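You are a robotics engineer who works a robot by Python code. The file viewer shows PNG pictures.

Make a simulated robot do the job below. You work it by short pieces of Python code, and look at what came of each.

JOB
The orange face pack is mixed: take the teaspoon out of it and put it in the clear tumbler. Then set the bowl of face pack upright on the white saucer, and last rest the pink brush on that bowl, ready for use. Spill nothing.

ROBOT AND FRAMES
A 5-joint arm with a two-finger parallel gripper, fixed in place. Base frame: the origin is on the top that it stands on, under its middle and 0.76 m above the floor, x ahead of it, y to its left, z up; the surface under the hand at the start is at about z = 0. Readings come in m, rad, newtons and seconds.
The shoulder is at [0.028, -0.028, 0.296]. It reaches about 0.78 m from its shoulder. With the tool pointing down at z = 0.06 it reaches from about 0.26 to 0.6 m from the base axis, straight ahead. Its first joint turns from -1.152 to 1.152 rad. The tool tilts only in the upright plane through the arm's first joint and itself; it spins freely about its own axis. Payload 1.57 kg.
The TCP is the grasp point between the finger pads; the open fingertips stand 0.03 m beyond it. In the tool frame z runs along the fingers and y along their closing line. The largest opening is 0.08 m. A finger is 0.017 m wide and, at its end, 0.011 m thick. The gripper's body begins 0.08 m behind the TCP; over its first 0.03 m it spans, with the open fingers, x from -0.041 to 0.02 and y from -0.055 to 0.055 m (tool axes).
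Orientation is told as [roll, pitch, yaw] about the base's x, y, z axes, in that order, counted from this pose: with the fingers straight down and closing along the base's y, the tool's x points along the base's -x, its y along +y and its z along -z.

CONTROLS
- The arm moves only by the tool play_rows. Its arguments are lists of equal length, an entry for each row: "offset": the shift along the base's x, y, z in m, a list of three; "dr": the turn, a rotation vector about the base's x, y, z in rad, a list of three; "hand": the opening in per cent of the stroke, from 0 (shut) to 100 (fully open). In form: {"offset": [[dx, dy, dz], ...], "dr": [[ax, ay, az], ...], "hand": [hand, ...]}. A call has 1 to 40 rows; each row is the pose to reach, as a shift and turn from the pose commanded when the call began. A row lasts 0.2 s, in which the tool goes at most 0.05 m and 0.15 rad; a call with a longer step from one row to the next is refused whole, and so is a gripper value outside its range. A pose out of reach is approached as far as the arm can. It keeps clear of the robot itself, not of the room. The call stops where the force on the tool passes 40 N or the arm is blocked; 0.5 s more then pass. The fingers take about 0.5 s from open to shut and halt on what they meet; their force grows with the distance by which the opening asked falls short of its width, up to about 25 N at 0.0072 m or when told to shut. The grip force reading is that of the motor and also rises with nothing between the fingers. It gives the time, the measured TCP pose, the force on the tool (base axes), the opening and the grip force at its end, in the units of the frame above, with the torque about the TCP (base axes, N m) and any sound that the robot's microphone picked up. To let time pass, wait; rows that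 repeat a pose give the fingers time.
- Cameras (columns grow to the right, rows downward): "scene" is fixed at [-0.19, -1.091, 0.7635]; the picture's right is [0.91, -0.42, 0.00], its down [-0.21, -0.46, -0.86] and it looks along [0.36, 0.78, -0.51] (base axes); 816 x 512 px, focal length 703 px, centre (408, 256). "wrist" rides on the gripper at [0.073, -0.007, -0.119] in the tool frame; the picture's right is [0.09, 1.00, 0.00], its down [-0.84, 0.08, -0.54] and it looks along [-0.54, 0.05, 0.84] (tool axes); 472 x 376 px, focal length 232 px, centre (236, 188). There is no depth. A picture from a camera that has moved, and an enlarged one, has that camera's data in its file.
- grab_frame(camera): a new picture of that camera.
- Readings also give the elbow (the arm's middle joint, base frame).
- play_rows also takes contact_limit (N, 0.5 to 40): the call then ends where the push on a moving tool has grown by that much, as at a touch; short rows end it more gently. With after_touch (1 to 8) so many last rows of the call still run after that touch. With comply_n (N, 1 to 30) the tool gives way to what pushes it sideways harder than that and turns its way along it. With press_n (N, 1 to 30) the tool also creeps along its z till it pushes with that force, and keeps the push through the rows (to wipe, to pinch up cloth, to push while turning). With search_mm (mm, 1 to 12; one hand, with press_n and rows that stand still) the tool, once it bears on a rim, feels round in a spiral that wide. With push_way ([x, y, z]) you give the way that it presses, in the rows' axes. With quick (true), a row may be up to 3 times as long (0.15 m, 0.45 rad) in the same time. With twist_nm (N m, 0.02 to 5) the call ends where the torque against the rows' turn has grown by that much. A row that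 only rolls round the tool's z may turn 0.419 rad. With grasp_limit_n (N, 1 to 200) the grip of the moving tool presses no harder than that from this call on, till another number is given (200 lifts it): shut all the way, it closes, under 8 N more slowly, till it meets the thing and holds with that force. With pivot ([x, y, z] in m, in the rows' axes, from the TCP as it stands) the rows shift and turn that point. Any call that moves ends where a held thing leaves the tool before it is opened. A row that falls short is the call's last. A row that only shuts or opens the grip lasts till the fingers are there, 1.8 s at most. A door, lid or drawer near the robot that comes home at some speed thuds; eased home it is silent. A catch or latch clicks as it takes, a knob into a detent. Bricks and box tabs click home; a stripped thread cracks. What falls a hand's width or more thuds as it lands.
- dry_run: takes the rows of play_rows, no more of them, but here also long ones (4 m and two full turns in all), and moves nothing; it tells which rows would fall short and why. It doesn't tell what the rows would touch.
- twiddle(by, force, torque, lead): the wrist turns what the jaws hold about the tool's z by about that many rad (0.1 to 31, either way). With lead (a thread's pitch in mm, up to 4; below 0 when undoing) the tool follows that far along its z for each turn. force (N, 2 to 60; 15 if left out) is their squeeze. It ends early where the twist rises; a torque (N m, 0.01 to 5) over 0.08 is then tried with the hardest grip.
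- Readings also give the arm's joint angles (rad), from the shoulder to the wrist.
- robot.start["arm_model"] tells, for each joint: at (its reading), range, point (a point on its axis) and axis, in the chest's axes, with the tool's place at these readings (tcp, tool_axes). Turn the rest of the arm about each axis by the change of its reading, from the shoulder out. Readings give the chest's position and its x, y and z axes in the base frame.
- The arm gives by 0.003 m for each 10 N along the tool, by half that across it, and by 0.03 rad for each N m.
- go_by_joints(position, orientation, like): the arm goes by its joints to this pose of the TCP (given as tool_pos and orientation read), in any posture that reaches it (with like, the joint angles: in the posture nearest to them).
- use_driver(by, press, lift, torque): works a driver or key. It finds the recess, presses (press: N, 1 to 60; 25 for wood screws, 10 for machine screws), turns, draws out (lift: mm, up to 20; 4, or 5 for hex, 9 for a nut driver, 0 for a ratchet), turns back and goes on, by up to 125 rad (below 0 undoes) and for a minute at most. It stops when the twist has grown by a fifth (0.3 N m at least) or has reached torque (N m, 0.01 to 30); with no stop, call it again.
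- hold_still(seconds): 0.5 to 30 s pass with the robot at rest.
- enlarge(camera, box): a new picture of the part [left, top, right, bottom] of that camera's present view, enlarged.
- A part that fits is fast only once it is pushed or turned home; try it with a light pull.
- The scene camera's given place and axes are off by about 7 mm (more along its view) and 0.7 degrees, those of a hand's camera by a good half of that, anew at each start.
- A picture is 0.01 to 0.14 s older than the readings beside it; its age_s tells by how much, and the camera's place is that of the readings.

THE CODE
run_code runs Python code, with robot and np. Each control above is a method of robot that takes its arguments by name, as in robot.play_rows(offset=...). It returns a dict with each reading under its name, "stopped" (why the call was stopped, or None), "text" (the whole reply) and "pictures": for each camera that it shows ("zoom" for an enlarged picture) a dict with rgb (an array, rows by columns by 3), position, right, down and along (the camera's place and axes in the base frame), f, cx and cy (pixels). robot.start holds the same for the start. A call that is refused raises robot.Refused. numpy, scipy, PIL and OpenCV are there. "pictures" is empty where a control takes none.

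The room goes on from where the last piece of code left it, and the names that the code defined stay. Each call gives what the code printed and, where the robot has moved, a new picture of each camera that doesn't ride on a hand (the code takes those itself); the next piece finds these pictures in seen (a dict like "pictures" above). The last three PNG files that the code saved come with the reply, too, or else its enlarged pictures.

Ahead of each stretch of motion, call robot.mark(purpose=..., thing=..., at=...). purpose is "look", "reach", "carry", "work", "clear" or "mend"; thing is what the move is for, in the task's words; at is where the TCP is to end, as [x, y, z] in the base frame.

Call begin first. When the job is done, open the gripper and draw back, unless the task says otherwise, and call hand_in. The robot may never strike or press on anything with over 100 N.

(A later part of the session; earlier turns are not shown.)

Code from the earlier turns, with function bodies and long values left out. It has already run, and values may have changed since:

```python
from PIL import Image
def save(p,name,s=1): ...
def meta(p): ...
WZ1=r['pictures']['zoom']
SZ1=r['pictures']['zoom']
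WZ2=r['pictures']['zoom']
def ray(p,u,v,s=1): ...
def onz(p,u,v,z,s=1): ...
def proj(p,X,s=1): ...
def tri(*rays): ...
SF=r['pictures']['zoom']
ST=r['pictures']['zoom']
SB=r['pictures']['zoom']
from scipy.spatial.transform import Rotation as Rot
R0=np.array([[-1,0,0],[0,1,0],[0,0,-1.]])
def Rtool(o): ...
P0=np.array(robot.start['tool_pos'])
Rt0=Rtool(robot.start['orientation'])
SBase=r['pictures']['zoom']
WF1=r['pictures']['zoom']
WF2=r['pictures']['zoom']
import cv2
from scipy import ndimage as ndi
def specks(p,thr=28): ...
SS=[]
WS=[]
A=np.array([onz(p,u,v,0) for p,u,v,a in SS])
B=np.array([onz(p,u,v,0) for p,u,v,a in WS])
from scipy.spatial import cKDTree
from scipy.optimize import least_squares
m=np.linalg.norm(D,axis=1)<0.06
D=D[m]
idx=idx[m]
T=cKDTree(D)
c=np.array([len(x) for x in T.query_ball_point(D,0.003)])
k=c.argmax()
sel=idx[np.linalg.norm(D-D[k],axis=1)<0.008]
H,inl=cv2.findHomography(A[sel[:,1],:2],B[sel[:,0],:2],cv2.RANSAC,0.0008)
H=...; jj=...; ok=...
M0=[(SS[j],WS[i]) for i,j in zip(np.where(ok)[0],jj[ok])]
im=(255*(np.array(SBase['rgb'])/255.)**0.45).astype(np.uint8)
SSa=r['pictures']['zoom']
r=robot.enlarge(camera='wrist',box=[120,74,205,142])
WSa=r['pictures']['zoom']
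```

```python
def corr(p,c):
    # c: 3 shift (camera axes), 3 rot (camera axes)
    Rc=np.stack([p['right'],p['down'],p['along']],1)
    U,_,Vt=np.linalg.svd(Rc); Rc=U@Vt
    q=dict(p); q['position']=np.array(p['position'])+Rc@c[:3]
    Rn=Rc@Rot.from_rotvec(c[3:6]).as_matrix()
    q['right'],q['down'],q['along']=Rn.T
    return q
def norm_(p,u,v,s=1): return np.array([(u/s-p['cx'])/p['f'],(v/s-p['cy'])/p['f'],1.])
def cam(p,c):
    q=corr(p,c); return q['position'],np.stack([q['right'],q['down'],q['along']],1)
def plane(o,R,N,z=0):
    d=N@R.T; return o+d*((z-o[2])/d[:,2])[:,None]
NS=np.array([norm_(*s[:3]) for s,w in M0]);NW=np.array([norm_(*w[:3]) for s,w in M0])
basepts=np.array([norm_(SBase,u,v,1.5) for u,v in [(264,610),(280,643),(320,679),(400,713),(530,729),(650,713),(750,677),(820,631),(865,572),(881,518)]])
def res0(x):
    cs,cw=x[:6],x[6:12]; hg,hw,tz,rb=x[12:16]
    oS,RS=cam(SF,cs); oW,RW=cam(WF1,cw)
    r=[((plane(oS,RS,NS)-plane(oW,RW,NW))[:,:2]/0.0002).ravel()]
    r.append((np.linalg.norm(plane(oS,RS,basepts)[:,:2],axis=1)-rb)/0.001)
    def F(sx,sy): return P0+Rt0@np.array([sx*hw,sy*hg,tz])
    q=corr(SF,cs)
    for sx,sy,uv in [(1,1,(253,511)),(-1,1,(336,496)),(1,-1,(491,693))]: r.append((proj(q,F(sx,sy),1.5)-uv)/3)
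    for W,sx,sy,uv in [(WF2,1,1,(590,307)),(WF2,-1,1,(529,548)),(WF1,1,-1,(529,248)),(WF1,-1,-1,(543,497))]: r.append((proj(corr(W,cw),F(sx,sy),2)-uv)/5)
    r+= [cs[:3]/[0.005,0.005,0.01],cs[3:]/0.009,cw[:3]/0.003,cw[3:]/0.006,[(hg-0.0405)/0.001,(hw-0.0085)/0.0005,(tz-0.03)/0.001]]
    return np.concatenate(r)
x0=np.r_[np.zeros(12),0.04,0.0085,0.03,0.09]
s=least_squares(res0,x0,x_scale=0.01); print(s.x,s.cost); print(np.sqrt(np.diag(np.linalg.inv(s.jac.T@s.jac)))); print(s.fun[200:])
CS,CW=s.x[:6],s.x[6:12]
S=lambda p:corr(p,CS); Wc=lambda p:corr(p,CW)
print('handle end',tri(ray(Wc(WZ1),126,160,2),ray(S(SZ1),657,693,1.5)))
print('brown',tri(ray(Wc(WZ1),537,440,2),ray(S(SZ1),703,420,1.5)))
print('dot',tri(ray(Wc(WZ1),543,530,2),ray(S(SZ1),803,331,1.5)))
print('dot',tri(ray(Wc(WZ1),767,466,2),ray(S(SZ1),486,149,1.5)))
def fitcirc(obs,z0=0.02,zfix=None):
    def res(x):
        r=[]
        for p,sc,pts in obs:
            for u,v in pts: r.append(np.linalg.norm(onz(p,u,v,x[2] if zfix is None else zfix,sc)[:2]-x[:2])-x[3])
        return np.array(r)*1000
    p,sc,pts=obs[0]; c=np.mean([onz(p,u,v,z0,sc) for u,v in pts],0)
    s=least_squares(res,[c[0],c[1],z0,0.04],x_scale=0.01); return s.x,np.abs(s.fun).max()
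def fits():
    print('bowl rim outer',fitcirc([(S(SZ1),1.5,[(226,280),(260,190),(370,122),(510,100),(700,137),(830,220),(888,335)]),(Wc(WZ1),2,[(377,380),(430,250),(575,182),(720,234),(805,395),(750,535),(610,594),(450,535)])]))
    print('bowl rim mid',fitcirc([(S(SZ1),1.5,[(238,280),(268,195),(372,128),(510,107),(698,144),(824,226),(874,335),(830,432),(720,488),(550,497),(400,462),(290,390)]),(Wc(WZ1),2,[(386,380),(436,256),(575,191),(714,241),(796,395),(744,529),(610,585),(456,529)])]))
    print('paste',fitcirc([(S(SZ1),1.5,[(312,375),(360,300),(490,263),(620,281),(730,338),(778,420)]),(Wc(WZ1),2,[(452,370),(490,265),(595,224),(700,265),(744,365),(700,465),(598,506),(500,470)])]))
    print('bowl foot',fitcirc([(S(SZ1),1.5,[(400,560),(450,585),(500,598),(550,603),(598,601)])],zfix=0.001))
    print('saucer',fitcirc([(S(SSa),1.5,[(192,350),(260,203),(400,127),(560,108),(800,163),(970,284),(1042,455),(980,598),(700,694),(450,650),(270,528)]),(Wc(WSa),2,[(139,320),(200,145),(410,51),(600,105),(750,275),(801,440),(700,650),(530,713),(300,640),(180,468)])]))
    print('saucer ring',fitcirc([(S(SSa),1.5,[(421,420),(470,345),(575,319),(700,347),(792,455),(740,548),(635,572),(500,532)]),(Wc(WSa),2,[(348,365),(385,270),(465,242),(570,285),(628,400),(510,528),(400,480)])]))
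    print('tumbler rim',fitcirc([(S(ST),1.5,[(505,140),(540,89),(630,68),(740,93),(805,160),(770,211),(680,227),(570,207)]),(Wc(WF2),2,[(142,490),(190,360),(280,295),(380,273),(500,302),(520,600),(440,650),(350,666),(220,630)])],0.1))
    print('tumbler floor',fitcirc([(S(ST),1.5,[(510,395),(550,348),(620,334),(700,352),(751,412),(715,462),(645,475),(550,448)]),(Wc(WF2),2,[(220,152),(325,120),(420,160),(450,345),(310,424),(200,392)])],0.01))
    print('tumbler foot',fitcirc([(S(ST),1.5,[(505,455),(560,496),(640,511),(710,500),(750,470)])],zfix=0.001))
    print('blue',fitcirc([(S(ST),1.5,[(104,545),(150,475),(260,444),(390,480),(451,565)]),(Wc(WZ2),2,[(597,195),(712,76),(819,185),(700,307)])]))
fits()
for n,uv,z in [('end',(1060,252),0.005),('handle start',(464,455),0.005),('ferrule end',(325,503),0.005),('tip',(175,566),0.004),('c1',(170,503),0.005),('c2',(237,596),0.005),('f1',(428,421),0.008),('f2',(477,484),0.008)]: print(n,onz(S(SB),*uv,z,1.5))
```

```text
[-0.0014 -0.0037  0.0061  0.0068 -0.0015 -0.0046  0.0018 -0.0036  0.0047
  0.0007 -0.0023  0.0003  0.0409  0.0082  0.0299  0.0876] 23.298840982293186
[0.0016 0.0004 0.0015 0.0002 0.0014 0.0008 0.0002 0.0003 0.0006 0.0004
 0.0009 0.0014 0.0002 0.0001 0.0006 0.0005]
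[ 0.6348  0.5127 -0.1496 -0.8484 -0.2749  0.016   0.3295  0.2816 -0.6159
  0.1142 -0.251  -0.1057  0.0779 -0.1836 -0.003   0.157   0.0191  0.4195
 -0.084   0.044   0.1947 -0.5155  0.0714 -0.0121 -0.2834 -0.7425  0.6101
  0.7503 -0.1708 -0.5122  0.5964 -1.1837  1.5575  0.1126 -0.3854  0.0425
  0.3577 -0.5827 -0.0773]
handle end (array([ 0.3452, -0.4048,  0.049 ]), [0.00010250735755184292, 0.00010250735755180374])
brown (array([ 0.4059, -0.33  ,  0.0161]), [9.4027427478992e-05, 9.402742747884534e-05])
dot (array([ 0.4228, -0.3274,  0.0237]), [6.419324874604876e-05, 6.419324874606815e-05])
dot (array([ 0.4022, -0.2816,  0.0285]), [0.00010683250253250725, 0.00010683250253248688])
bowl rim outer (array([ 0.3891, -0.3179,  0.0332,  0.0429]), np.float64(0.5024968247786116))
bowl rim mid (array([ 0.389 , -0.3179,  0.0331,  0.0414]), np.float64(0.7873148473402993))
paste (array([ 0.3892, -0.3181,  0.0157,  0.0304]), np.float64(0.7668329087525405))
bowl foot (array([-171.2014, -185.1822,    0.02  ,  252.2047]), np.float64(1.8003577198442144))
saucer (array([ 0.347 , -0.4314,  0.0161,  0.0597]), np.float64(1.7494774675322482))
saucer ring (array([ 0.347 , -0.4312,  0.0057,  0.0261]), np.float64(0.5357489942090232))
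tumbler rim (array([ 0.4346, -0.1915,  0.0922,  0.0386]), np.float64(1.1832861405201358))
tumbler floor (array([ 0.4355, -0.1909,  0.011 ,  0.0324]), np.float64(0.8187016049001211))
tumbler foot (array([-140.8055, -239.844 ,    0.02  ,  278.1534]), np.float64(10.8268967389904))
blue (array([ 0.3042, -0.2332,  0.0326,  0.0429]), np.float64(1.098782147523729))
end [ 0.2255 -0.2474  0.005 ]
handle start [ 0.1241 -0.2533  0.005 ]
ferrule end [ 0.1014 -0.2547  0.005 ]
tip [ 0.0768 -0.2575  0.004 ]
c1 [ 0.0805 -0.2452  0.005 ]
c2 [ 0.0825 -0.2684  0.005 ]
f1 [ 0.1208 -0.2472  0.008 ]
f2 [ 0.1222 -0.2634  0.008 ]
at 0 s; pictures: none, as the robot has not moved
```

```python
BOWL=np.array([0.389,-0.3179]);SAU=np.array([0.347,-0.4313]);TUM=np.array([0.435,-0.1912])
E=np.array([0.3452,-0.4048,0.049])
rimx=onz(Wc(WZ1),398,315,0.036,2); print('rim crossing',rimx, onz(S(SZ1),627,490,0.036,1.5))
print('neck',tri(ray(Wc(WZ1),455,340,2),ray(S(SZ1),621,456,1.5)))
print('bowl edges',tri(ray(Wc(WZ1),552,321,2),ray(S(SZ1),522,458,1.5)),tri(ray(Wc(WZ1),503,415,2),ray(S(SZ1),702,455,1.5)))
print('width',np.linalg.norm(onz(Wc(WZ1),170,153,0.048,2)-onz(Wc(WZ1),145,203,0.048,2)),np.linalg.norm(onz(Wc(WZ1),320,242,0.041,2)-onz(Wc(WZ1),299,283,0.041,2)))
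d=rimx-E; print(np.degrees(np.arctan2(d[1],d[0])),np.degrees(np.arctan2(d[2],np.hypot(*d[:2]))))
def Rz(a): return Rot.from_rotvec([0,0,a]).as_matrix()
def Ry(a): return Rot.from_rotvec([0,a,0]).as_matrix()
def az(p): return np.arctan2(p[1],p[0])
def poseR(p,tilt,spin): return Rz(az(p))@Ry(-tilt)@Rz(spin)@R0
def toQ(p,R,h):
    M=Rz(-az(p))@R@R0.T
    tilt=np.arctan2(-M[0,2],M[2,2]); M2=Ry(tilt)@M
    return np.r_[p,tilt,np.arctan2(M2[1,0],M2[0,0]),h]
def Qat(X,loc,tilt,spin,h):
    # TCP so that the tool-frame point loc lies at X
    p=np.array(X,float)
    for i in range(40): p=np.array(X)-poseR(p,tilt,spin)@loc
    return np.r_[p,tilt,spin,h]
def rows(Qs,Q0):
    Ra=poseR(Q0[:3],Q0[3],Q0[4])
    return dict(offset=[(q[:3]-Q0[:3]).tolist() for q in Qs],dr=[Rot.from_matrix(poseR(q[:3],q[3],q[4])@Ra.T).as_rotvec().tolist() for q in Qs],hand=[float(np.clip(q[5],0,100)) for q in Qs])
from scipy.interpolate import PchipInterpolator
def path(Q0,way,v=0.04,w=0.135,ramp=3,minrows=2):
    K=np.array([Q0]+list(way))
    def cost(a,b): return max(np.linalg.norm(a[:3]-b[:3])/v,Rot.from_matrix(poseR(a[:3],a[3],a[4])@poseR(b[:3],b[3],b[4]).T).magnitude()/w,1e-6)
    t=np.r_[0,np.cumsum([cost(a,b) for a,b in zip(K[:-1],K[1:])])]
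    f=PchipInterpolator(t,K); tt=np.linspace(0,t[-1],300); F=f(tt)
    c=np.r_[0,np.cumsum([cost(a,b) for a,b in zip(F[:-1],F[1:])])]
    n=minrows
    while True:
        i=np.arange(n)+0.5; vel=np.minimum(1,np.minimum(i,n-i)/ramp)
        if vel.sum()>=c[-1]: break
        n+=1
    ss=np.cumsum(vel)/vel.sum()*c[-1]
    return f(np.interp(ss,c,tt))
QC=toQ(P0,R0,100); print(QC)
LOG=[]
def play(Qs,**kw):
    global QC,last
    r=robot.play_rows(**rows(Qs,QC),**kw); last=r; LOG.append(r)
    Qm=toQ(np.array(r['tool_pos']),Rtool(r['orientation']),Qs[-1][5])
    QC=np.array(Qs[-1]) if not r['stopped'] else Qm
    print(r['text']); print('cmd',Qs[-1],'meas',Qm)
    return r
u=d/np.linalg.norm(d); G=E+u*0.016; yawS=np.arctan2(d[1],d[0])-np.pi
Qg=np.r_[G[:2],G[2]+0.021,0,yawS-az(G),38]; print(G,Qg)
Qpre=Qg.copy(); Qpre[2]+=0.04
tests=[Qpre,Qg,Qat([*BOWL,0.05],np.array([0.097,0,0.058]),0.75,0,0),Qat([*TUM,0.11],np.array([0.097,0,0.058]),0.75,0,0),Qat([*TUM,0.012],np.array([0.097,0,0.058]),0.75,0,0),
 Qat([0.36,-0.295,0.022],np.array([0,0,0.03]),0.45,np.pi/2,30),np.r_[0.15,-0.252,0.032,0,1.09,40]]
print(np.array(tests)); print(robot.dry_run(**rows(tests,QC))['text'])
print(path(QC,[Qpre+[0,0,0.05,0,0.12,0],Qpre]))
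```

```text
rim crossing [ 0.3744 -0.3565  0.036 ] [ 0.3735 -0.3579  0.036 ]
neck (array([ 0.3808, -0.346 ,  0.0302]), [0.0002517190126700403, 0.00025171901267012826])
bowl edges (array([ 0.3794, -0.3277,  0.0171]), [9.152190160419063e-05, 9.152190160426523e-05]) (array([ 0.4007, -0.3372,  0.0173]), [0.00017886831542214345, 0.00017886831542225285])
width 0.010973793798223518 0.009355729056040873
58.83058446953763 -12.972272180239479
[  0.2845  -0.2866   0.3862  -0.       0.7891 100.    ]
[ 0.3533 -0.3915  0.0454] [ 0.3533 -0.3915  0.0664  0.     -1.2782 38.    ]
[[ 0.3533 -0.3915  0.1064  0.     -1.2782 38.    ]
 [ 0.3533 -0.3915  0.0664  0.     -1.2782 38.    ]
 [ 0.4133 -0.3378  0.1586  0.75    0.      0.    ]
 [ 0.4638 -0.2039  0.2186  0.75    0.      0.    ]
 [ 0.4638 -0.2039  0.1206  0.75    0.      0.    ]
 [ 0.3499 -0.2867  0.049   0.45    1.5708 30.    ]
 [ 0.15   -0.252   0.032   0.      1.09   40.    ]]
would fall short: row 3, 6 (row 3: the arm can't take that pose from this posture; short by 0.1 m and 1.396 rad; another posture of the arm reaches the last pose)
[[ 0.2856 -0.2883  0.3862  0.      0.7688 99.011 ]
 [ 0.2889 -0.2933  0.3859  0.      0.708  96.0606]
 [ 0.2943 -0.3015  0.3844  0.      0.6065 91.2033]
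 [ 0.3006 -0.3111  0.3812  0.      0.4843 85.4884]
 [ 0.3068 -0.3206  0.3762  0.      0.3617 79.9201]
 [ 0.3128 -0.3297  0.3694  0.      0.2387 74.5241]
 [ 0.3185 -0.3385  0.3608  0.      0.1154 69.3293]
 [ 0.324  -0.3469  0.3503  0.     -0.0083 64.3682]
 [ 0.3292 -0.3548  0.3377  0.     -0.1323 59.6776]
 [ 0.3341 -0.3622  0.3231  0.     -0.2566 55.2984]
 [ 0.3385 -0.369   0.3064  0.     -0.3813 51.2769]
 [ 0.3425 -0.3751  0.2876  0.     -0.5063 47.6647]
 [ 0.346  -0.3804  0.2666  0.     -0.6317 44.5199]
 [ 0.3489 -0.3849  0.2434  0.     -0.7574 41.9069]
 [ 0.3512 -0.3883  0.2181  0.     -0.8836 39.8974]
 [ 0.3526 -0.3905  0.1908  0.     -1.0101 38.5704]
 [ 0.3533 -0.3914  0.1614  0.     -1.1371 38.0119]
 [ 0.3533 -0.3915  0.1316  0.     -1.2254 38.    ]
 [ 0.3533 -0.3915  0.1127  0.     -1.2646 38.    ]
 [ 0.3533 -0.3915  0.1064  0.     -1.2782 38.    ]]
at 0 s; pictures: scene
```

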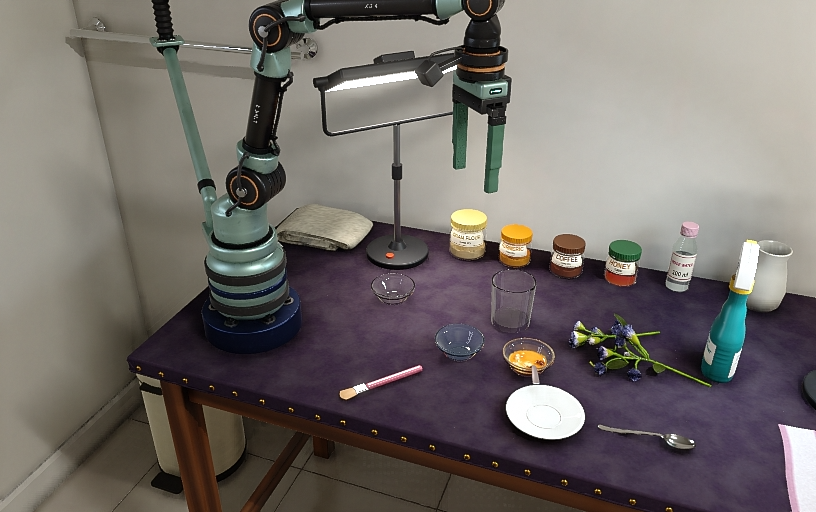

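```python
def lin(a,b,n): return [a+(b-a)*(i+1)/n for i in range(n)]
seq=lin(QC,tests[0],3)+[tests[1]]+lin(tests[1],tests[2],11)+lin(tests[2],tests[3],4)+lin(tests[3],tests[4],2)+lin(tests[4],tests[5],12)+lin(tests[5],tests[6],7)
print(len(seq)); print(robot.dry_run(**rows(seq,QC))['text'])
print('spray',onz(S(robot.start['pictures']['scene']),718,370,0))
```

```text
40
every row is in reach
spray [ 0.6828 -0.4551  0.    ]
at 0 s; pictures: scene
```

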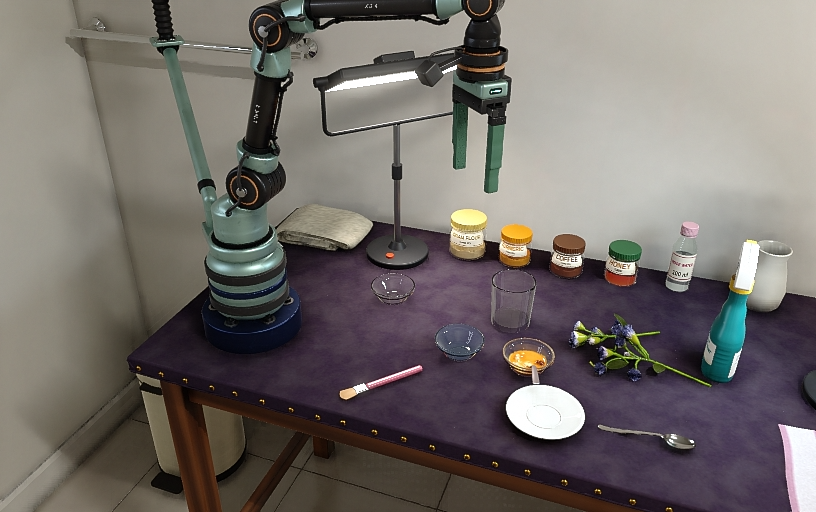

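```python
robot.mark(purpose='reach',thing='teaspoon',at=Qg[:3].tolist())
r=play(path(QC,[Qpre+[-0.004,0.006,0.04,0,0.2,4],Qpre]))
r=robot.grab_frame(camera='wrist'); W1=r['pictures']['wrist']; save(W1,'z1.png',2); print(meta(W1))
print(proj(Wc(W1),E,2),proj(Wc(W1),G,2),proj(Wc(W1),rimx,2))
c=proj(Wc(W1),(E+rimx)/2)
r=robot.enlarge(camera='wrist',box=[int(c[0]-100),0,int(c[0]+100),160]); W1z=r['pictures']['zoom']; save(W1z,'z2.png',2)
print(proj(Wc(W1z),E,2),proj(Wc(W1z),G,2),proj(Wc(W1z),rimx,2))
r=robot.enlarge(camera='scene',box=[470,315,606,400]); S1z=r['pictures']['zoom']; save(S1z,'z3.png',1.5)
def toolpt(r,loc): return np.array(r['tool_pos'])+Rtool(r['orientation'])@np.array(loc)
for sx in (1,-1):
  for sy in (1,-1): print(sx,sy,proj(S(S1z),toolpt(last,[sx*0.0082,sy*(last['opening']/2+0.0009),0.03]),1.5))
```

```text
time_s: 4.3
tool_pos: [0.354, -0.3923, 0.1061]
orientation: [-0.001, 0.0, -2.114]
force: [-0.5, 0.0, -0.5]
moment: [0.0, 0.02, -0.01]
opening: 0.0316
grip_force: 0.0
joint angles: [0.838, 0.864, 0.0, 1.203, 0.0, 1.077, 1.278]
elbow: [0.1684, -0.186, 0.4467]
joints allow a turn about the tool's z of: [1.571, -4.189]
chest position: [0.001, -0.0001, 0.2956]
chest axes: [[1.0, 0.0, 0.0], [0.0, 1.0, 0.0], [0.0, 0.0, 1.0]]
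cmd [ 0.3533 -0.3915  0.1064  0.     -1.2782 38.    ] meas [ 0.354  -0.3923  0.1061 -0.001  -1.2773 38.    ]
{'position': array([ 0.3849, -0.3251,  0.2264]), 'right': array([ 0.9002, -0.4354, -0.0024]), 'down': array([-0.3649, -0.7575,  0.5414]), 'along': array([-0.2376, -0.4865, -0.8407]), 'f': 232.3, 'cx': 236.0, 'cy': 188.0, 'age_s': 0.037}
[467.2894 333.7851] [470.7463 295.3731] [480.8197 183.4398]
[460.9282 784.3778] [469.0533 694.0937] [492.7299 431.0048]
1 1 [711.316  421.8421]
1 -1 [515.4994 407.589 ]
-1 1 [717.1957 482.3306]
-1 -1 [518.8027 467.7146]
at 4 s; pictures: scene, z1.png, z2.png, z3.png
```

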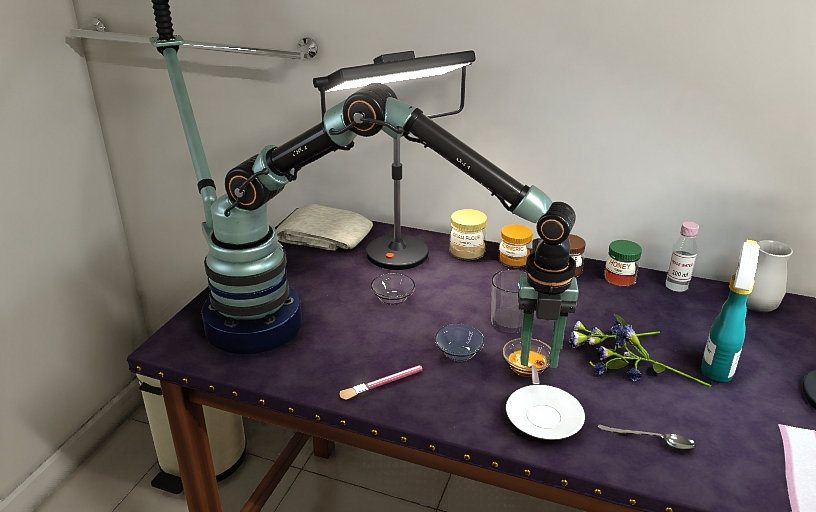

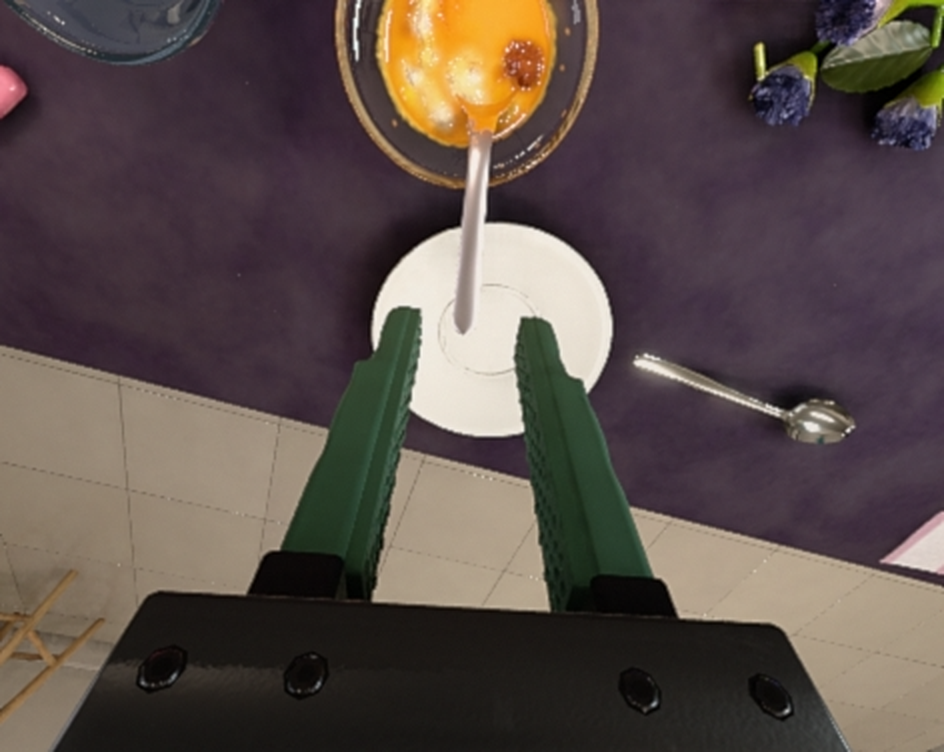

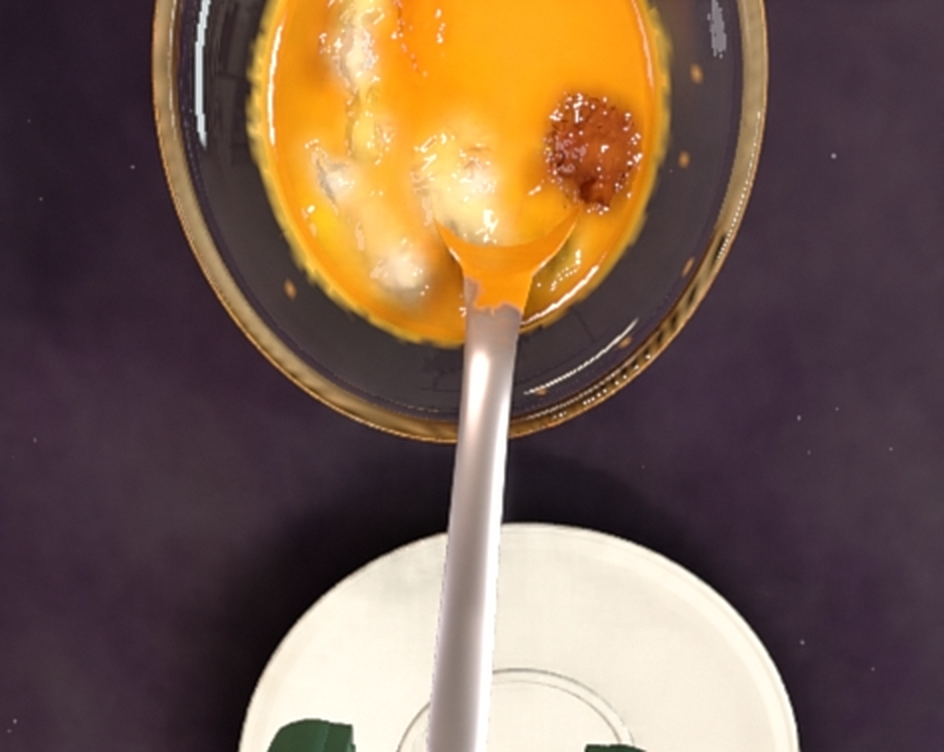

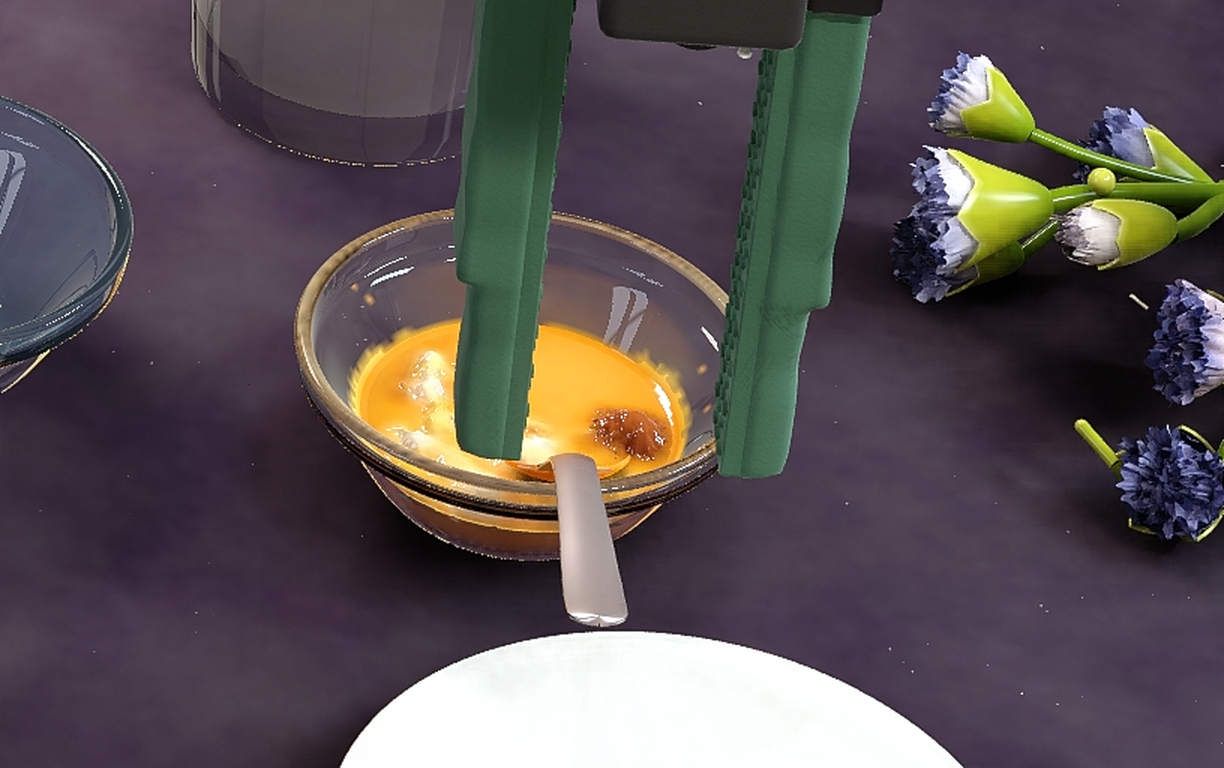

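```python
def wrist_specks():
    out=[]
    for x0 in range(0,400,112):
        for y0 in range(0,210,90):
            p=robot.enlarge(camera='wrist',box=[x0,y0,x0+118,y0+94])['pictures']['zoom']
            for u,v,a in specks(p): out.append((meta(p),u,v,a))
    return out
def match(WSx):
    A=np.array([onz(S(p),u,v,0) for p,u,v,a in SS])[:,:2];B=np.array([onz(Wc(p),u,v,0) for p,u,v,a in WSx])[:,:2]
    dd,jj=cKDTree(A).query(B); ok=dd<0.005
    Mx,inl=cv2.estimateAffine2D(B[ok],A[jj[ok]],method=cv2.RANSAC,ransacReprojThreshold=0.0006)
    dd,jj=cKDTree(A).query(B@Mx[:,:2].T+Mx[:,2]); ok=dd<0.0007
    print(len(B),ok.sum(),(B[ok]-A[jj[ok]]).mean(0))
    return np.array([norm_(*SS[j][:3]) for j in jj[ok]]),np.array([norm_(*WSx[i][:3]) for i in np.where(ok)[0]])
WS1=wrist_specks(); NS1,NW1=match(WS1)
VIEWS=[dict(p=meta(WF1),r=robot.start,NS=NS,NW=NW,sf=[(meta(SF),1,1,(253,511)),(meta(SF),-1,1,(336,496)),(meta(SF),1,-1,(491,693))]),
       dict(p=meta(W1),r=last,NS=NS1,NW=NW1,sf=[(meta(S1z),-1,1,(718,475)),(meta(S1z),-1,-1,(521,460))])]
def resB(x):
    cs,cw=x[:6],x[6:12]; hg,hw,tz,rb,zt=x[12:17]
    oS,RS=cam(SF,cs); r=[]
    for k,V in enumerate(VIEWS):
        e=x[17+6*k:23+6*k]; dR=Rot.from_rotvec(e[3:]).as_matrix(); P=np.array(V['r']['tool_pos']); Rt=dR@Rtool(V['r']['orientation'])
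        if V['NS'] is not None:
            oW,RW=cam(V['p'],cw); oW=P+e[:3]+dR@(oW-P); RW=dR@RW
            r.append(((plane(oS,RS,V['NS'],zt)-plane(oW,RW,V['NW'],zt))[:,:2]/0.0002).ravel())
        for p,sx,sy,uv in V['sf']: r.append((proj(corr(p,cs),P+e[:3]+Rt@np.array([sx*hw,sy*(hg-0.04+V['r']['opening']/2),tz]),1.5)-uv)/3)
        r+=[e[:3]/0.0004,e[3:]/0.002]
    r.append((np.linalg.norm(plane(oS,RS,basepts,zt)[:,:2],axis=1)-rb)/0.001)
    def F(sx,sy): return P0+Rt0@np.array([sx*hw,sy*hg,tz])
    for W,sx,sy,uv in [(WF2,1,1,(590,307)),(WF2,-1,1,(529,548)),(WF1,1,-1,(529,248)),(WF1,-1,-1,(543,497))]: r.append((proj(corr(W,cw),F(sx,sy),2)-uv)/7)
    r+= [cs[:3]/[0.005,0.005,0.01],cs[3:]/0.009,cw[:3]/0.003,cw[3:]/0.006,[(hg-0.0405)/0.001,(hw-0.0085)/0.0005,(tz-0.03)/0.001,zt/0.001]]
    return np.concatenate(r)
def solveB():
    global CS,CW,XB
    s=least_squares(resB,np.r_[CS,CW,0.0409,0.0082,0.03,0.0876,0,np.zeros(6*len(VIEWS))],x_scale=0.01); XB=s.x
    print(s.x[:12],s.x[12:17],s.x[17:].reshape(-1,6),s.cost); CS,CW=s.x[:6],s.x[6:12]
def Wv(p,k):
    q=corr(p,CW); e=XB[17+6*k:23+6*k]; dR=Rot.from_rotvec(e[3:]).as_matrix(); P=np.array(VIEWS[k]['r']['tool_pos'])
    q['position']=P+e[:3]+dR@(q['position']-P)
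    for n in('right','down','along'): q[n]=dR@q[n]
    return q
solveB()
print('end',tri(ray(Wv(WZ1,0),126,160,2),ray(S(SZ1),657,693,1.5),ray(Wv(W1,1),462,333,2)))
print('rim',onz(Wv(W1z,1),483,431,0.036,2),onz(Wv(WZ1,0),398,315,0.036,2))
print('G',onz(Wv(W1z,1),462,694,0.0455,2),G)
fits()
r=robot.enlarge(camera='wrist',box=[305,140,440,248]); Wsp=r['pictures']['zoom']; save(Wsp,'z1.png',2)
r=robot.enlarge(camera='scene',box=[590,405,702,475]); Ssp=r['pictures']['zoom']; save(Ssp,'z2.png',1.5)
r=robot.enlarge(camera='scene',box=[415,315,505,371]); Sbl=r['pictures']['zoom']; save(Sbl,'z3.png',1.5)
```

```text
93 55 [-0.0016  0.0005]
[-0.0036 -0.0037  0.0064  0.0067  0.     -0.0036  0.0022 -0.0034  0.0044
  0.0002 -0.003   0.0012] [0.0408 0.0082 0.0295 0.0873 0.    ] [[-0.0004 -0.0002 -0.0004 -0.0001  0.0007 -0.0008]
 [ 0.0006  0.      0.0004 -0.0003  0.0003  0.0004]] 37.169163335035385
end (array([ 0.3443, -0.4045,  0.0489]), [0.00023571384860430377, 0.00032720647604057623, 0.0005069983226376591])
rim [ 0.3738 -0.3562  0.036 ] [ 0.3737 -0.3566  0.036 ]
G [ 0.3529 -0.3913  0.0455] [ 0.3533 -0.3915  0.0454]
bowl rim outer (array([ 0.3892, -0.3176,  0.0327,  0.043 ]), np.float64(0.7543460670323756))
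bowl rim mid (array([ 0.389 , -0.3176,  0.0326,  0.0414]), np.float64(1.1836471978834349))
paste (array([ 0.3893, -0.3178,  0.0152,  0.0304]), np.float64(1.1331778396491201))
bowl foot (array([-77.9518, -84.3872,   0.02  , 114.8907]), np.float64(1.799958000958668))
saucer (array([ 0.3468, -0.4312,  0.0158,  0.0598]), np.float64(1.6035495863801277))
saucer ring (array([ 0.3468, -0.4311,  0.0054,  0.0261]), np.float64(0.46587166717675443))
tumbler rim (array([ 0.4352, -0.1908,  0.0914,  0.0387]), np.float64(1.5319826723835805))
tumbler floor (array([ 0.4361, -0.1903,  0.0101,  0.0324]), np.float64(1.1345609962404164))
tumbler foot (array([-244.6457, -414.1382,    0.02  ,  481.034 ]), np.float64(10.823545977530102))
blue (array([ 0.3042, -0.2326,  0.0321,  0.0429]), np.float64(1.282022108035838))
at 4 s; pictures: z1.png, z2.png, z3.png
```

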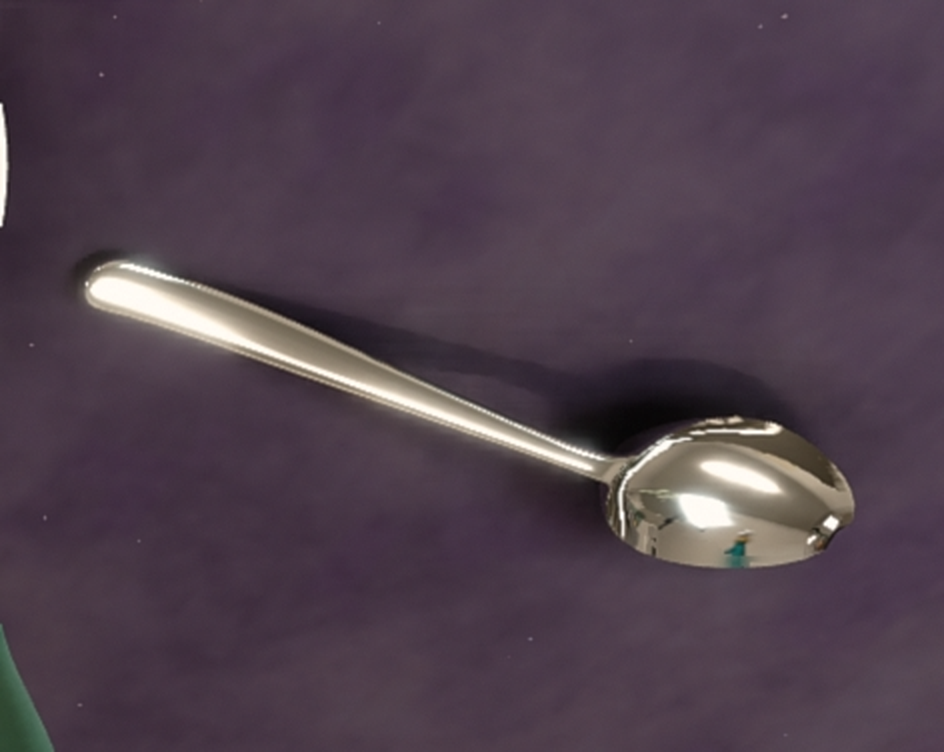

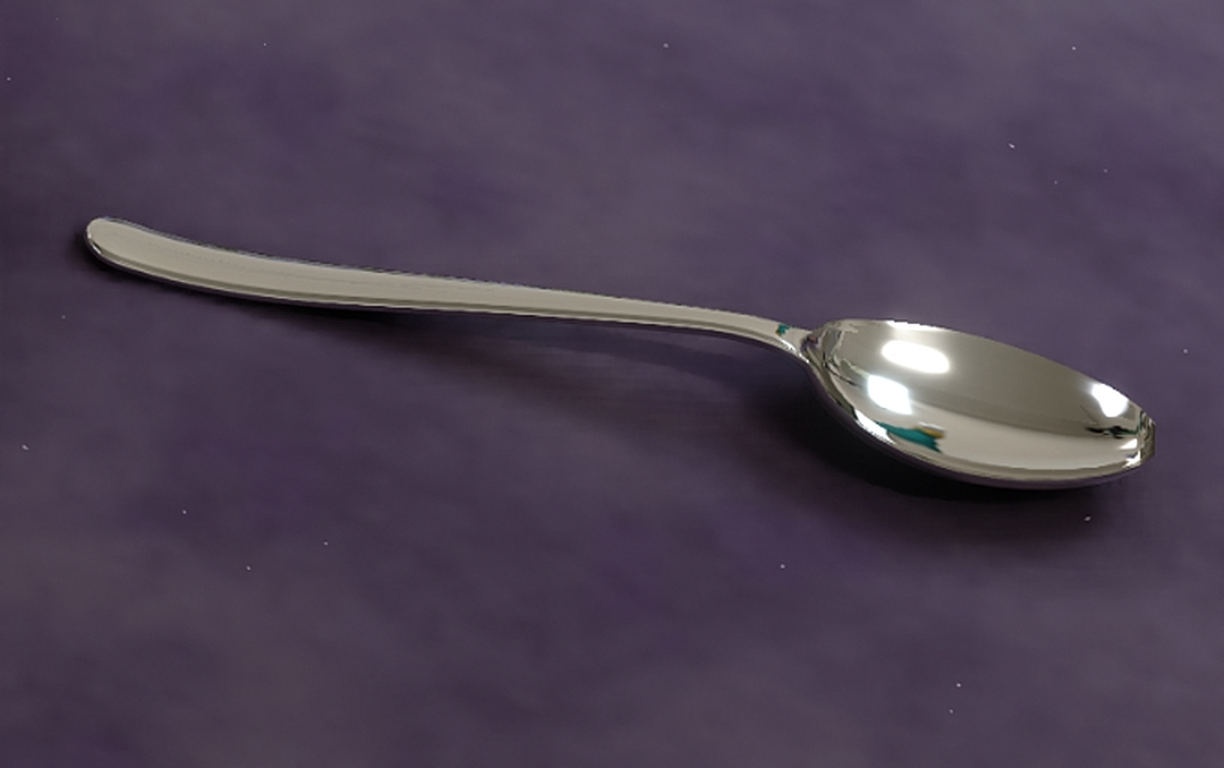

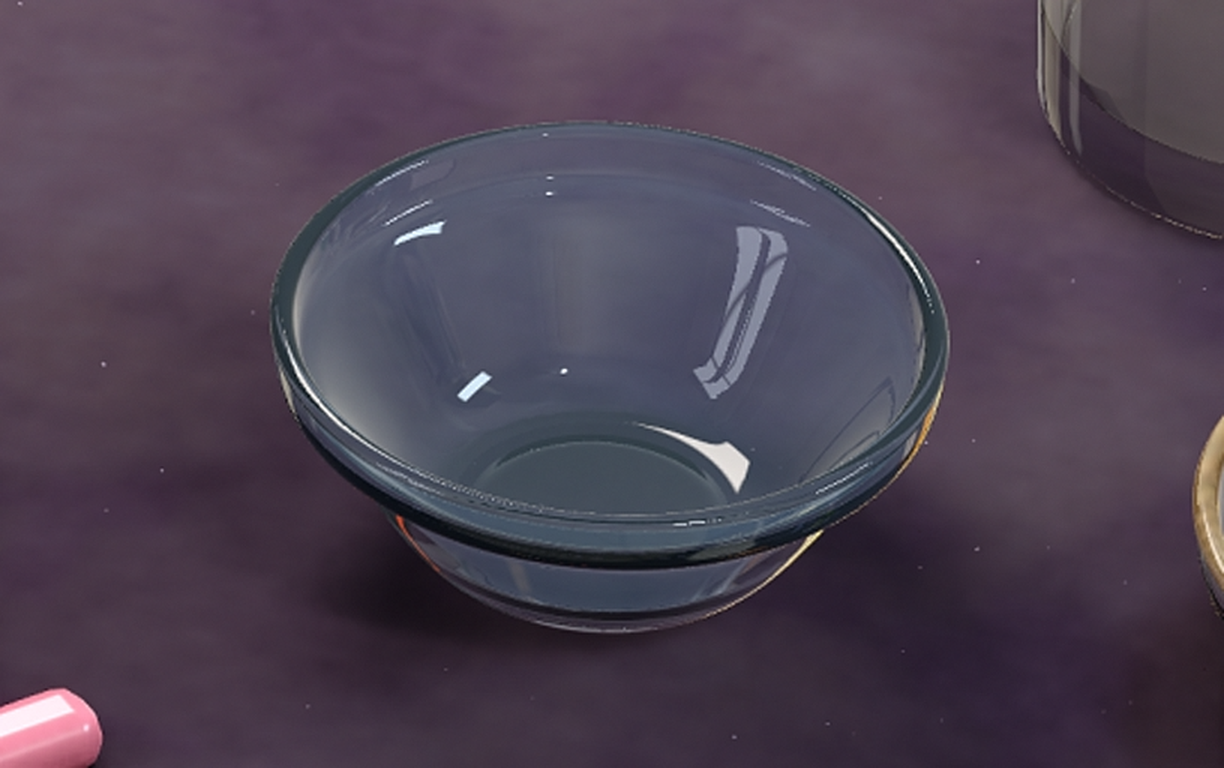

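```python
Qg[:2]=[0.3519,-0.3906]; Qg[2]=0.0665
robot.mark(purpose='reach',thing='teaspoon',at=Qg[:3].tolist())
Qs=list(path(QC,[Qg],v=0.02,ramp=2)); q=Qg.copy(); q[5]=0; Qs.append(q)
r=play(Qs,grasp_limit_n=15)
r=robot.grab_frame(camera='wrist'); W2=r['pictures']['wrist']; save(W2,'z1.png',2)
r=robot.enlarge(camera='scene',box=[470,315,606,400]); S2z=r['pictures']['zoom']; save(S2z,'z3.png',1.5)
```

```text
time_s: 6.8
tool_pos: [0.3513, -0.3885, 0.0679]
orientation: [-0.001, 0.0, -2.113]
force: [0.1, 0.0, 0.7]
moment: [0.01, 0.0, -0.02]
opening: 0.0098
grip_force: 14.5
joint angles: [0.838, 0.93, 0.0, 1.232, 0.0, 0.981, 1.274]
elbow: [0.1745, -0.1934, 0.4296]
joints allow a turn about the tool's z of: [1.571, -4.189]
chest position: [0.001, -0.0001, 0.2956]
chest axes: [[1.0, 0.0, 0.0], [0.0, 1.0, 0.0], [0.0, 0.0, 1.0]]
cmd [ 0.3519 -0.3906  0.0665  0.     -1.2782  0.    ] meas [ 0.3513 -0.3885  0.0679 -0.001  -1.2774  0.    ]
at 7 s; pictures: scene, z1.png, z3.png
```

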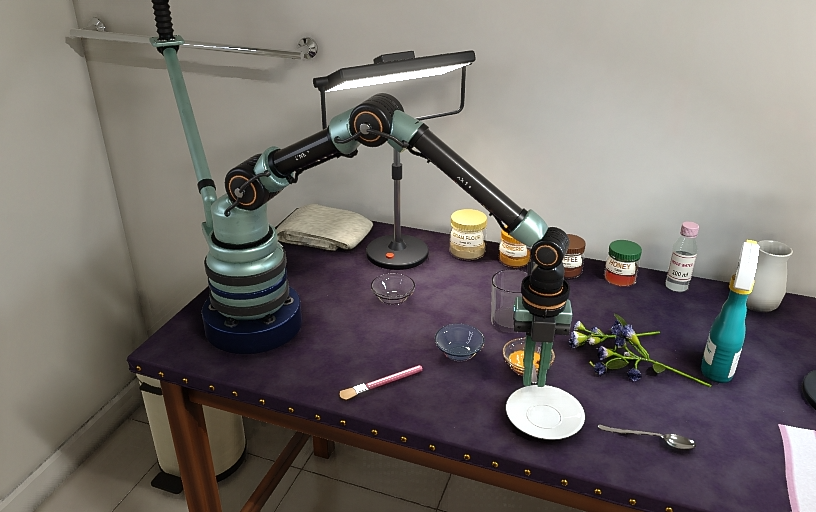

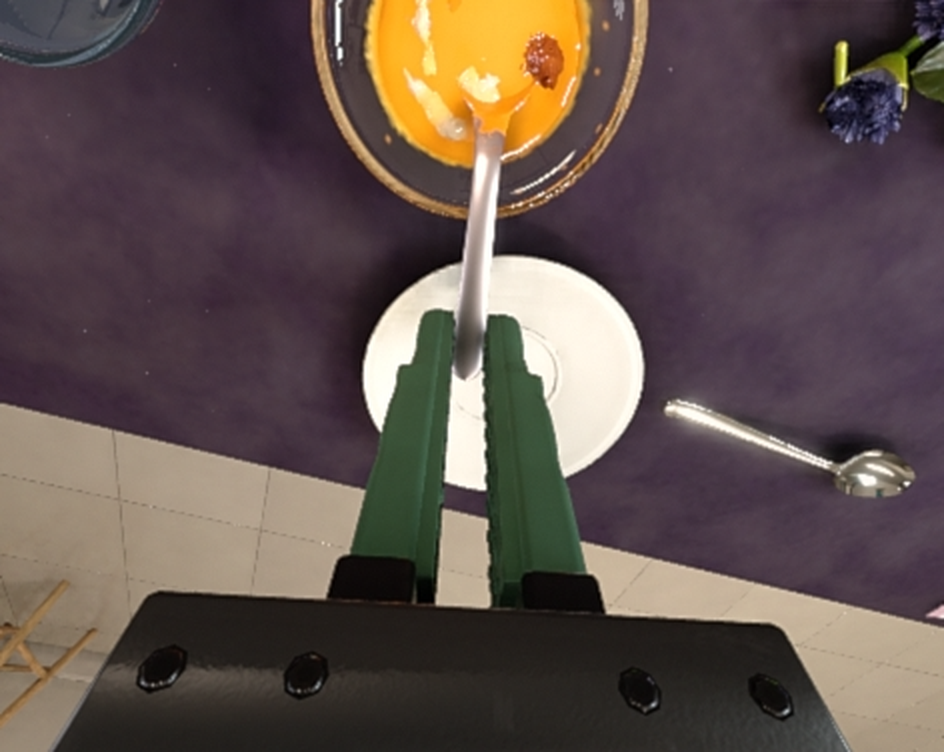

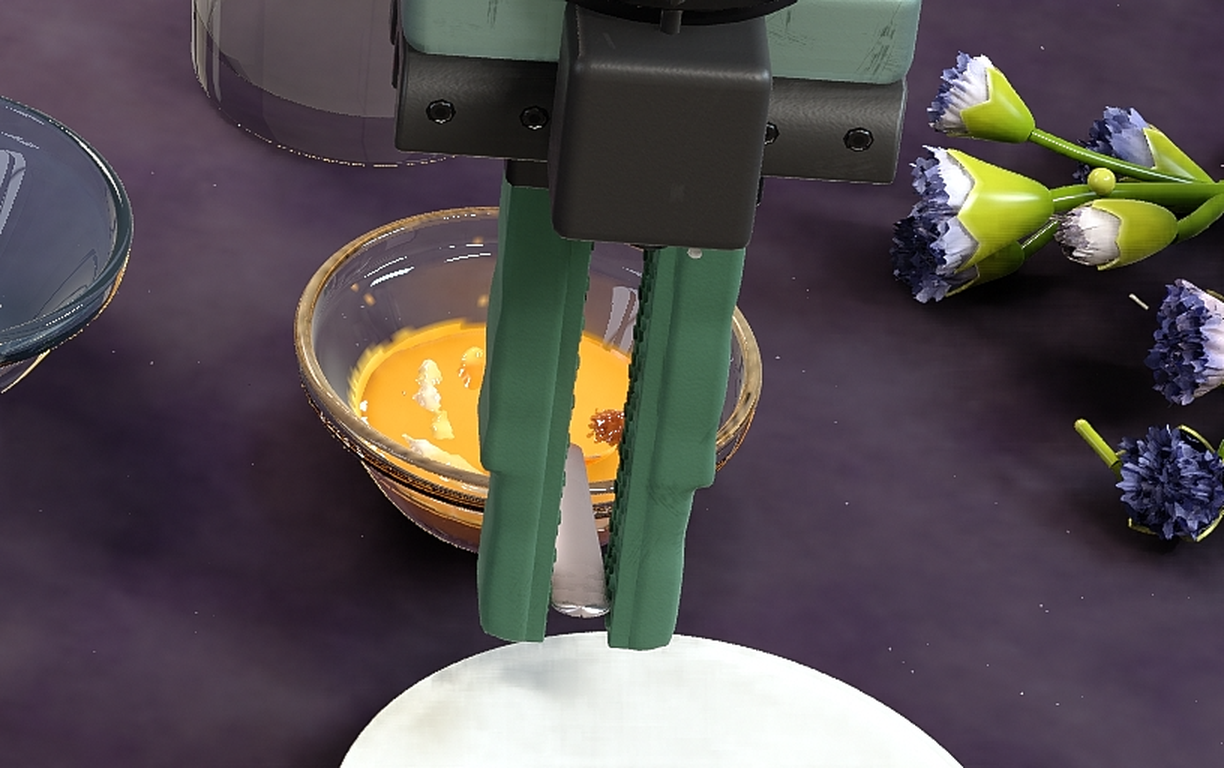

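```python
TIP=np.array([0.091,0,0.062])
def pathL(Q0,loc,way,v=0.04,w=0.135,ramp=3,minrows=2):
    # way: [x,y,z of the tool-frame point loc, tilt, spin, hand]
    K0=np.r_[Q0[:3]+poseR(Q0[:3],Q0[3],Q0[4])@loc,Q0[3:]]
    K=np.array([K0]+list(way)); conv=lambda k:Qat(k[:3],loc,*k[3:])
    def cost(a,b):
        Ra,Rb=poseR(a[:3],a[3],a[4]),poseR(b[:3],b[3],b[4])
        return max(np.linalg.norm(a[:3]-b[:3])/v,np.linalg.norm(a[:3]+Ra@loc-b[:3]-Rb@loc)/v,Rot.from_matrix(Ra@Rb.T).magnitude()/w,1e-6)
    KQ=[conv(k) for k in K]
    t=np.r_[0,np.cumsum([cost(a,b) for a,b in zip(KQ[:-1],KQ[1:])])]
    f=PchipInterpolator(t,K); tt=np.linspace(0,t[-1],60); F=[conv(k) for k in f(tt)]
    c=np.r_[0,np.cumsum([cost(a,b) for a,b in zip(F[:-1],F[1:])])]
    n=minrows
    while True:
        i=np.arange(n)+0.5; vel=np.minimum(1,np.minimum(i,n-i)/ramp)
        if vel.sum()>=c[-1]: break
        n+=1
    ss=np.cumsum(vel)/vel.sum()*c[-1]
    return np.array([conv(k) for k in f(np.interp(ss,c,tt))])
def Lpt(Q,loc): return Q[:3]+poseR(Q[:3],Q[3],Q[4])@np.array(loc)
t0=Lpt(QC,TIP); print(t0)
Qs=pathL(QC,TIP,[np.r_[t0[0]-0.003,t0[1]-0.003,0.024,0.03,QC[4]+0.04,0],np.r_[0.384,-0.313,0.036,0.72,0,0]],v=0.014,w=0.125)
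print(np.c_[Qs,[Lpt(q,TIP) for q in Qs],[Lpt(q,[0.073,-0.007,-0.119]) for q in Qs]])
print(robot.dry_run(**rows(Qs,QC))['text'])
```

```text
[ 0.3991 -0.3128  0.0045]
[[ 0.3517 -0.3909  0.0687  0.0024 -1.2754  0.      0.3988 -0.3131  0.0067
   0.3832 -0.3246  0.1877]
 [ 0.351  -0.392   0.0756  0.0094 -1.2664  0.      0.3979 -0.3142  0.0133
   0.3815 -0.3248  0.1943]
 [ 0.3503 -0.3938  0.0869  0.0301 -1.238   0.      0.3961 -0.3158  0.024
   0.3775 -0.324   0.2049]
 [ 0.3529 -0.3947  0.0938  0.0968 -1.1363  0.      0.393  -0.3158  0.0284
   0.3678 -0.3165  0.2087]
 [ 0.3572 -0.395   0.0993  0.1578 -1.0343  0.      0.3909 -0.3157  0.0308
   0.3598 -0.3097  0.2101]
 [ 0.3623 -0.3943  0.1045  0.2159 -0.9331  0.      0.3893 -0.3156  0.0324
   0.3527 -0.3033  0.2103]
 [ 0.3679 -0.3924  0.1097  0.2722 -0.8327  0.      0.388  -0.3155  0.0335
   0.3462 -0.2972  0.2097]
 [ 0.3736 -0.3893  0.1147  0.3271 -0.7332  0.      0.387  -0.3153  0.0343
   0.34   -0.2912  0.2085]
 [ 0.3794 -0.385   0.1196  0.381  -0.6344  0.      0.3862 -0.3151  0.0348
   0.3341 -0.2854  0.2067]
 [ 0.3849 -0.3794  0.1244  0.4341 -0.5362  0.      0.3855 -0.3148  0.0352
   0.3283 -0.2798  0.2045]
 [ 0.39   -0.3728  0.1289  0.4866 -0.4384  0.      0.385  -0.3145  0.0355
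   0.3227 -0.2743  0.2018]
 [ 0.3947 -0.365   0.133   0.5388 -0.341   0.      0.3846 -0.3142  0.0357
   0.3171 -0.269   0.1986]
 [ 0.3987 -0.3562  0.1366  0.5907 -0.2436  0.      0.3843 -0.3139  0.0359
   0.3115 -0.2638  0.195 ]
 [ 0.4019 -0.3464  0.1395  0.6425 -0.1463  0.      0.3841 -0.3136  0.036
   0.3059 -0.2588  0.1909]
 [ 0.4041 -0.3377  0.1415  0.6855 -0.0651  0.      0.384  -0.3133  0.036
   0.3013 -0.2547  0.1872]
 [ 0.4051 -0.3323  0.1424  0.7113 -0.0163  0.      0.384  -0.3131  0.036
   0.2985 -0.2524  0.1848]
 [ 0.4053 -0.3304  0.1426  0.72   -0.      0.      0.384  -0.313   0.036
   0.2976 -0.2516  0.1839]]
every row is in reach
at 7 s; pictures: scene
```

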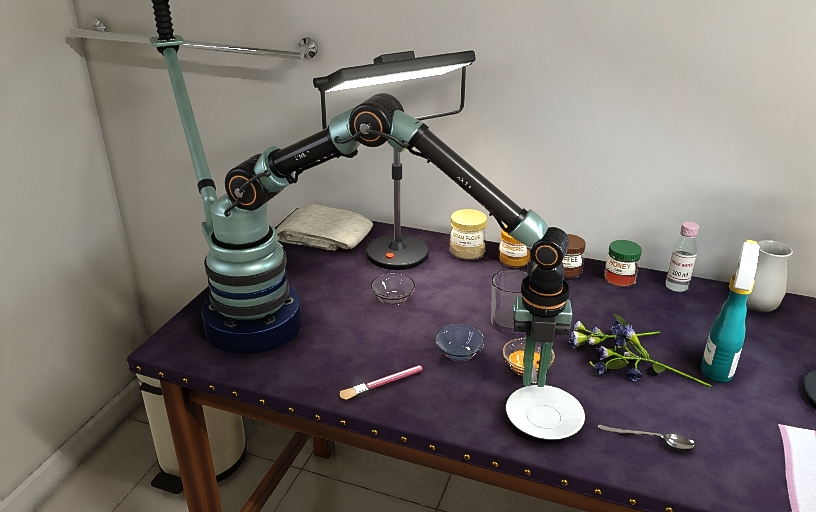

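```python
robot.mark(purpose='carry',thing='teaspoon',at=Qs[-1][:3].tolist())
r=play(Qs)
r=robot.grab_frame(camera='wrist'); W3=r['pictures']['wrist']; save(W3,'z1.png',2)
r=robot.enlarge(camera='scene',box=[455,280,631,390]); S3z=r['pictures']['zoom']; save(S3z,'z3.png',1.5)
print(proj(S(S3z),toolpt(last,TIP),1.5),proj(Wc(W3),toolpt(last,TIP),2))
```

```text
time_s: 10.5
tool_pos: [0.4055, -0.33, 0.1431]
orientation: [-0.003, -0.717, -0.679]
force: [0.4, 0.2, -0.7]
moment: [-0.01, 0.01, -0.02]
opening: 0.0098
grip_force: 14.7
joint angles: [0.684, 0.422, 0.0, 2.016, 0.0, -0.014, -0.003]
elbow: [0.1298, -0.1053, 0.522]
joints allow a turn about the tool's z of: [2.967, -2.967]
chest position: [0.001, -0.0001, 0.2956]
chest axes: [[1.0, 0.0, 0.0], [0.0, 1.0, 0.0], [0.0, 0.0, 1.0]]
cmd [ 0.4053 -0.3304  0.1426  0.72   -0.      0.    ] meas [ 0.4055 -0.33    0.1431  0.717   0.0031  0.    ]
[483.5917 492.4592] [494.8528  15.5227]
at 11 s; pictures: scene, z1.png, z3.png
```

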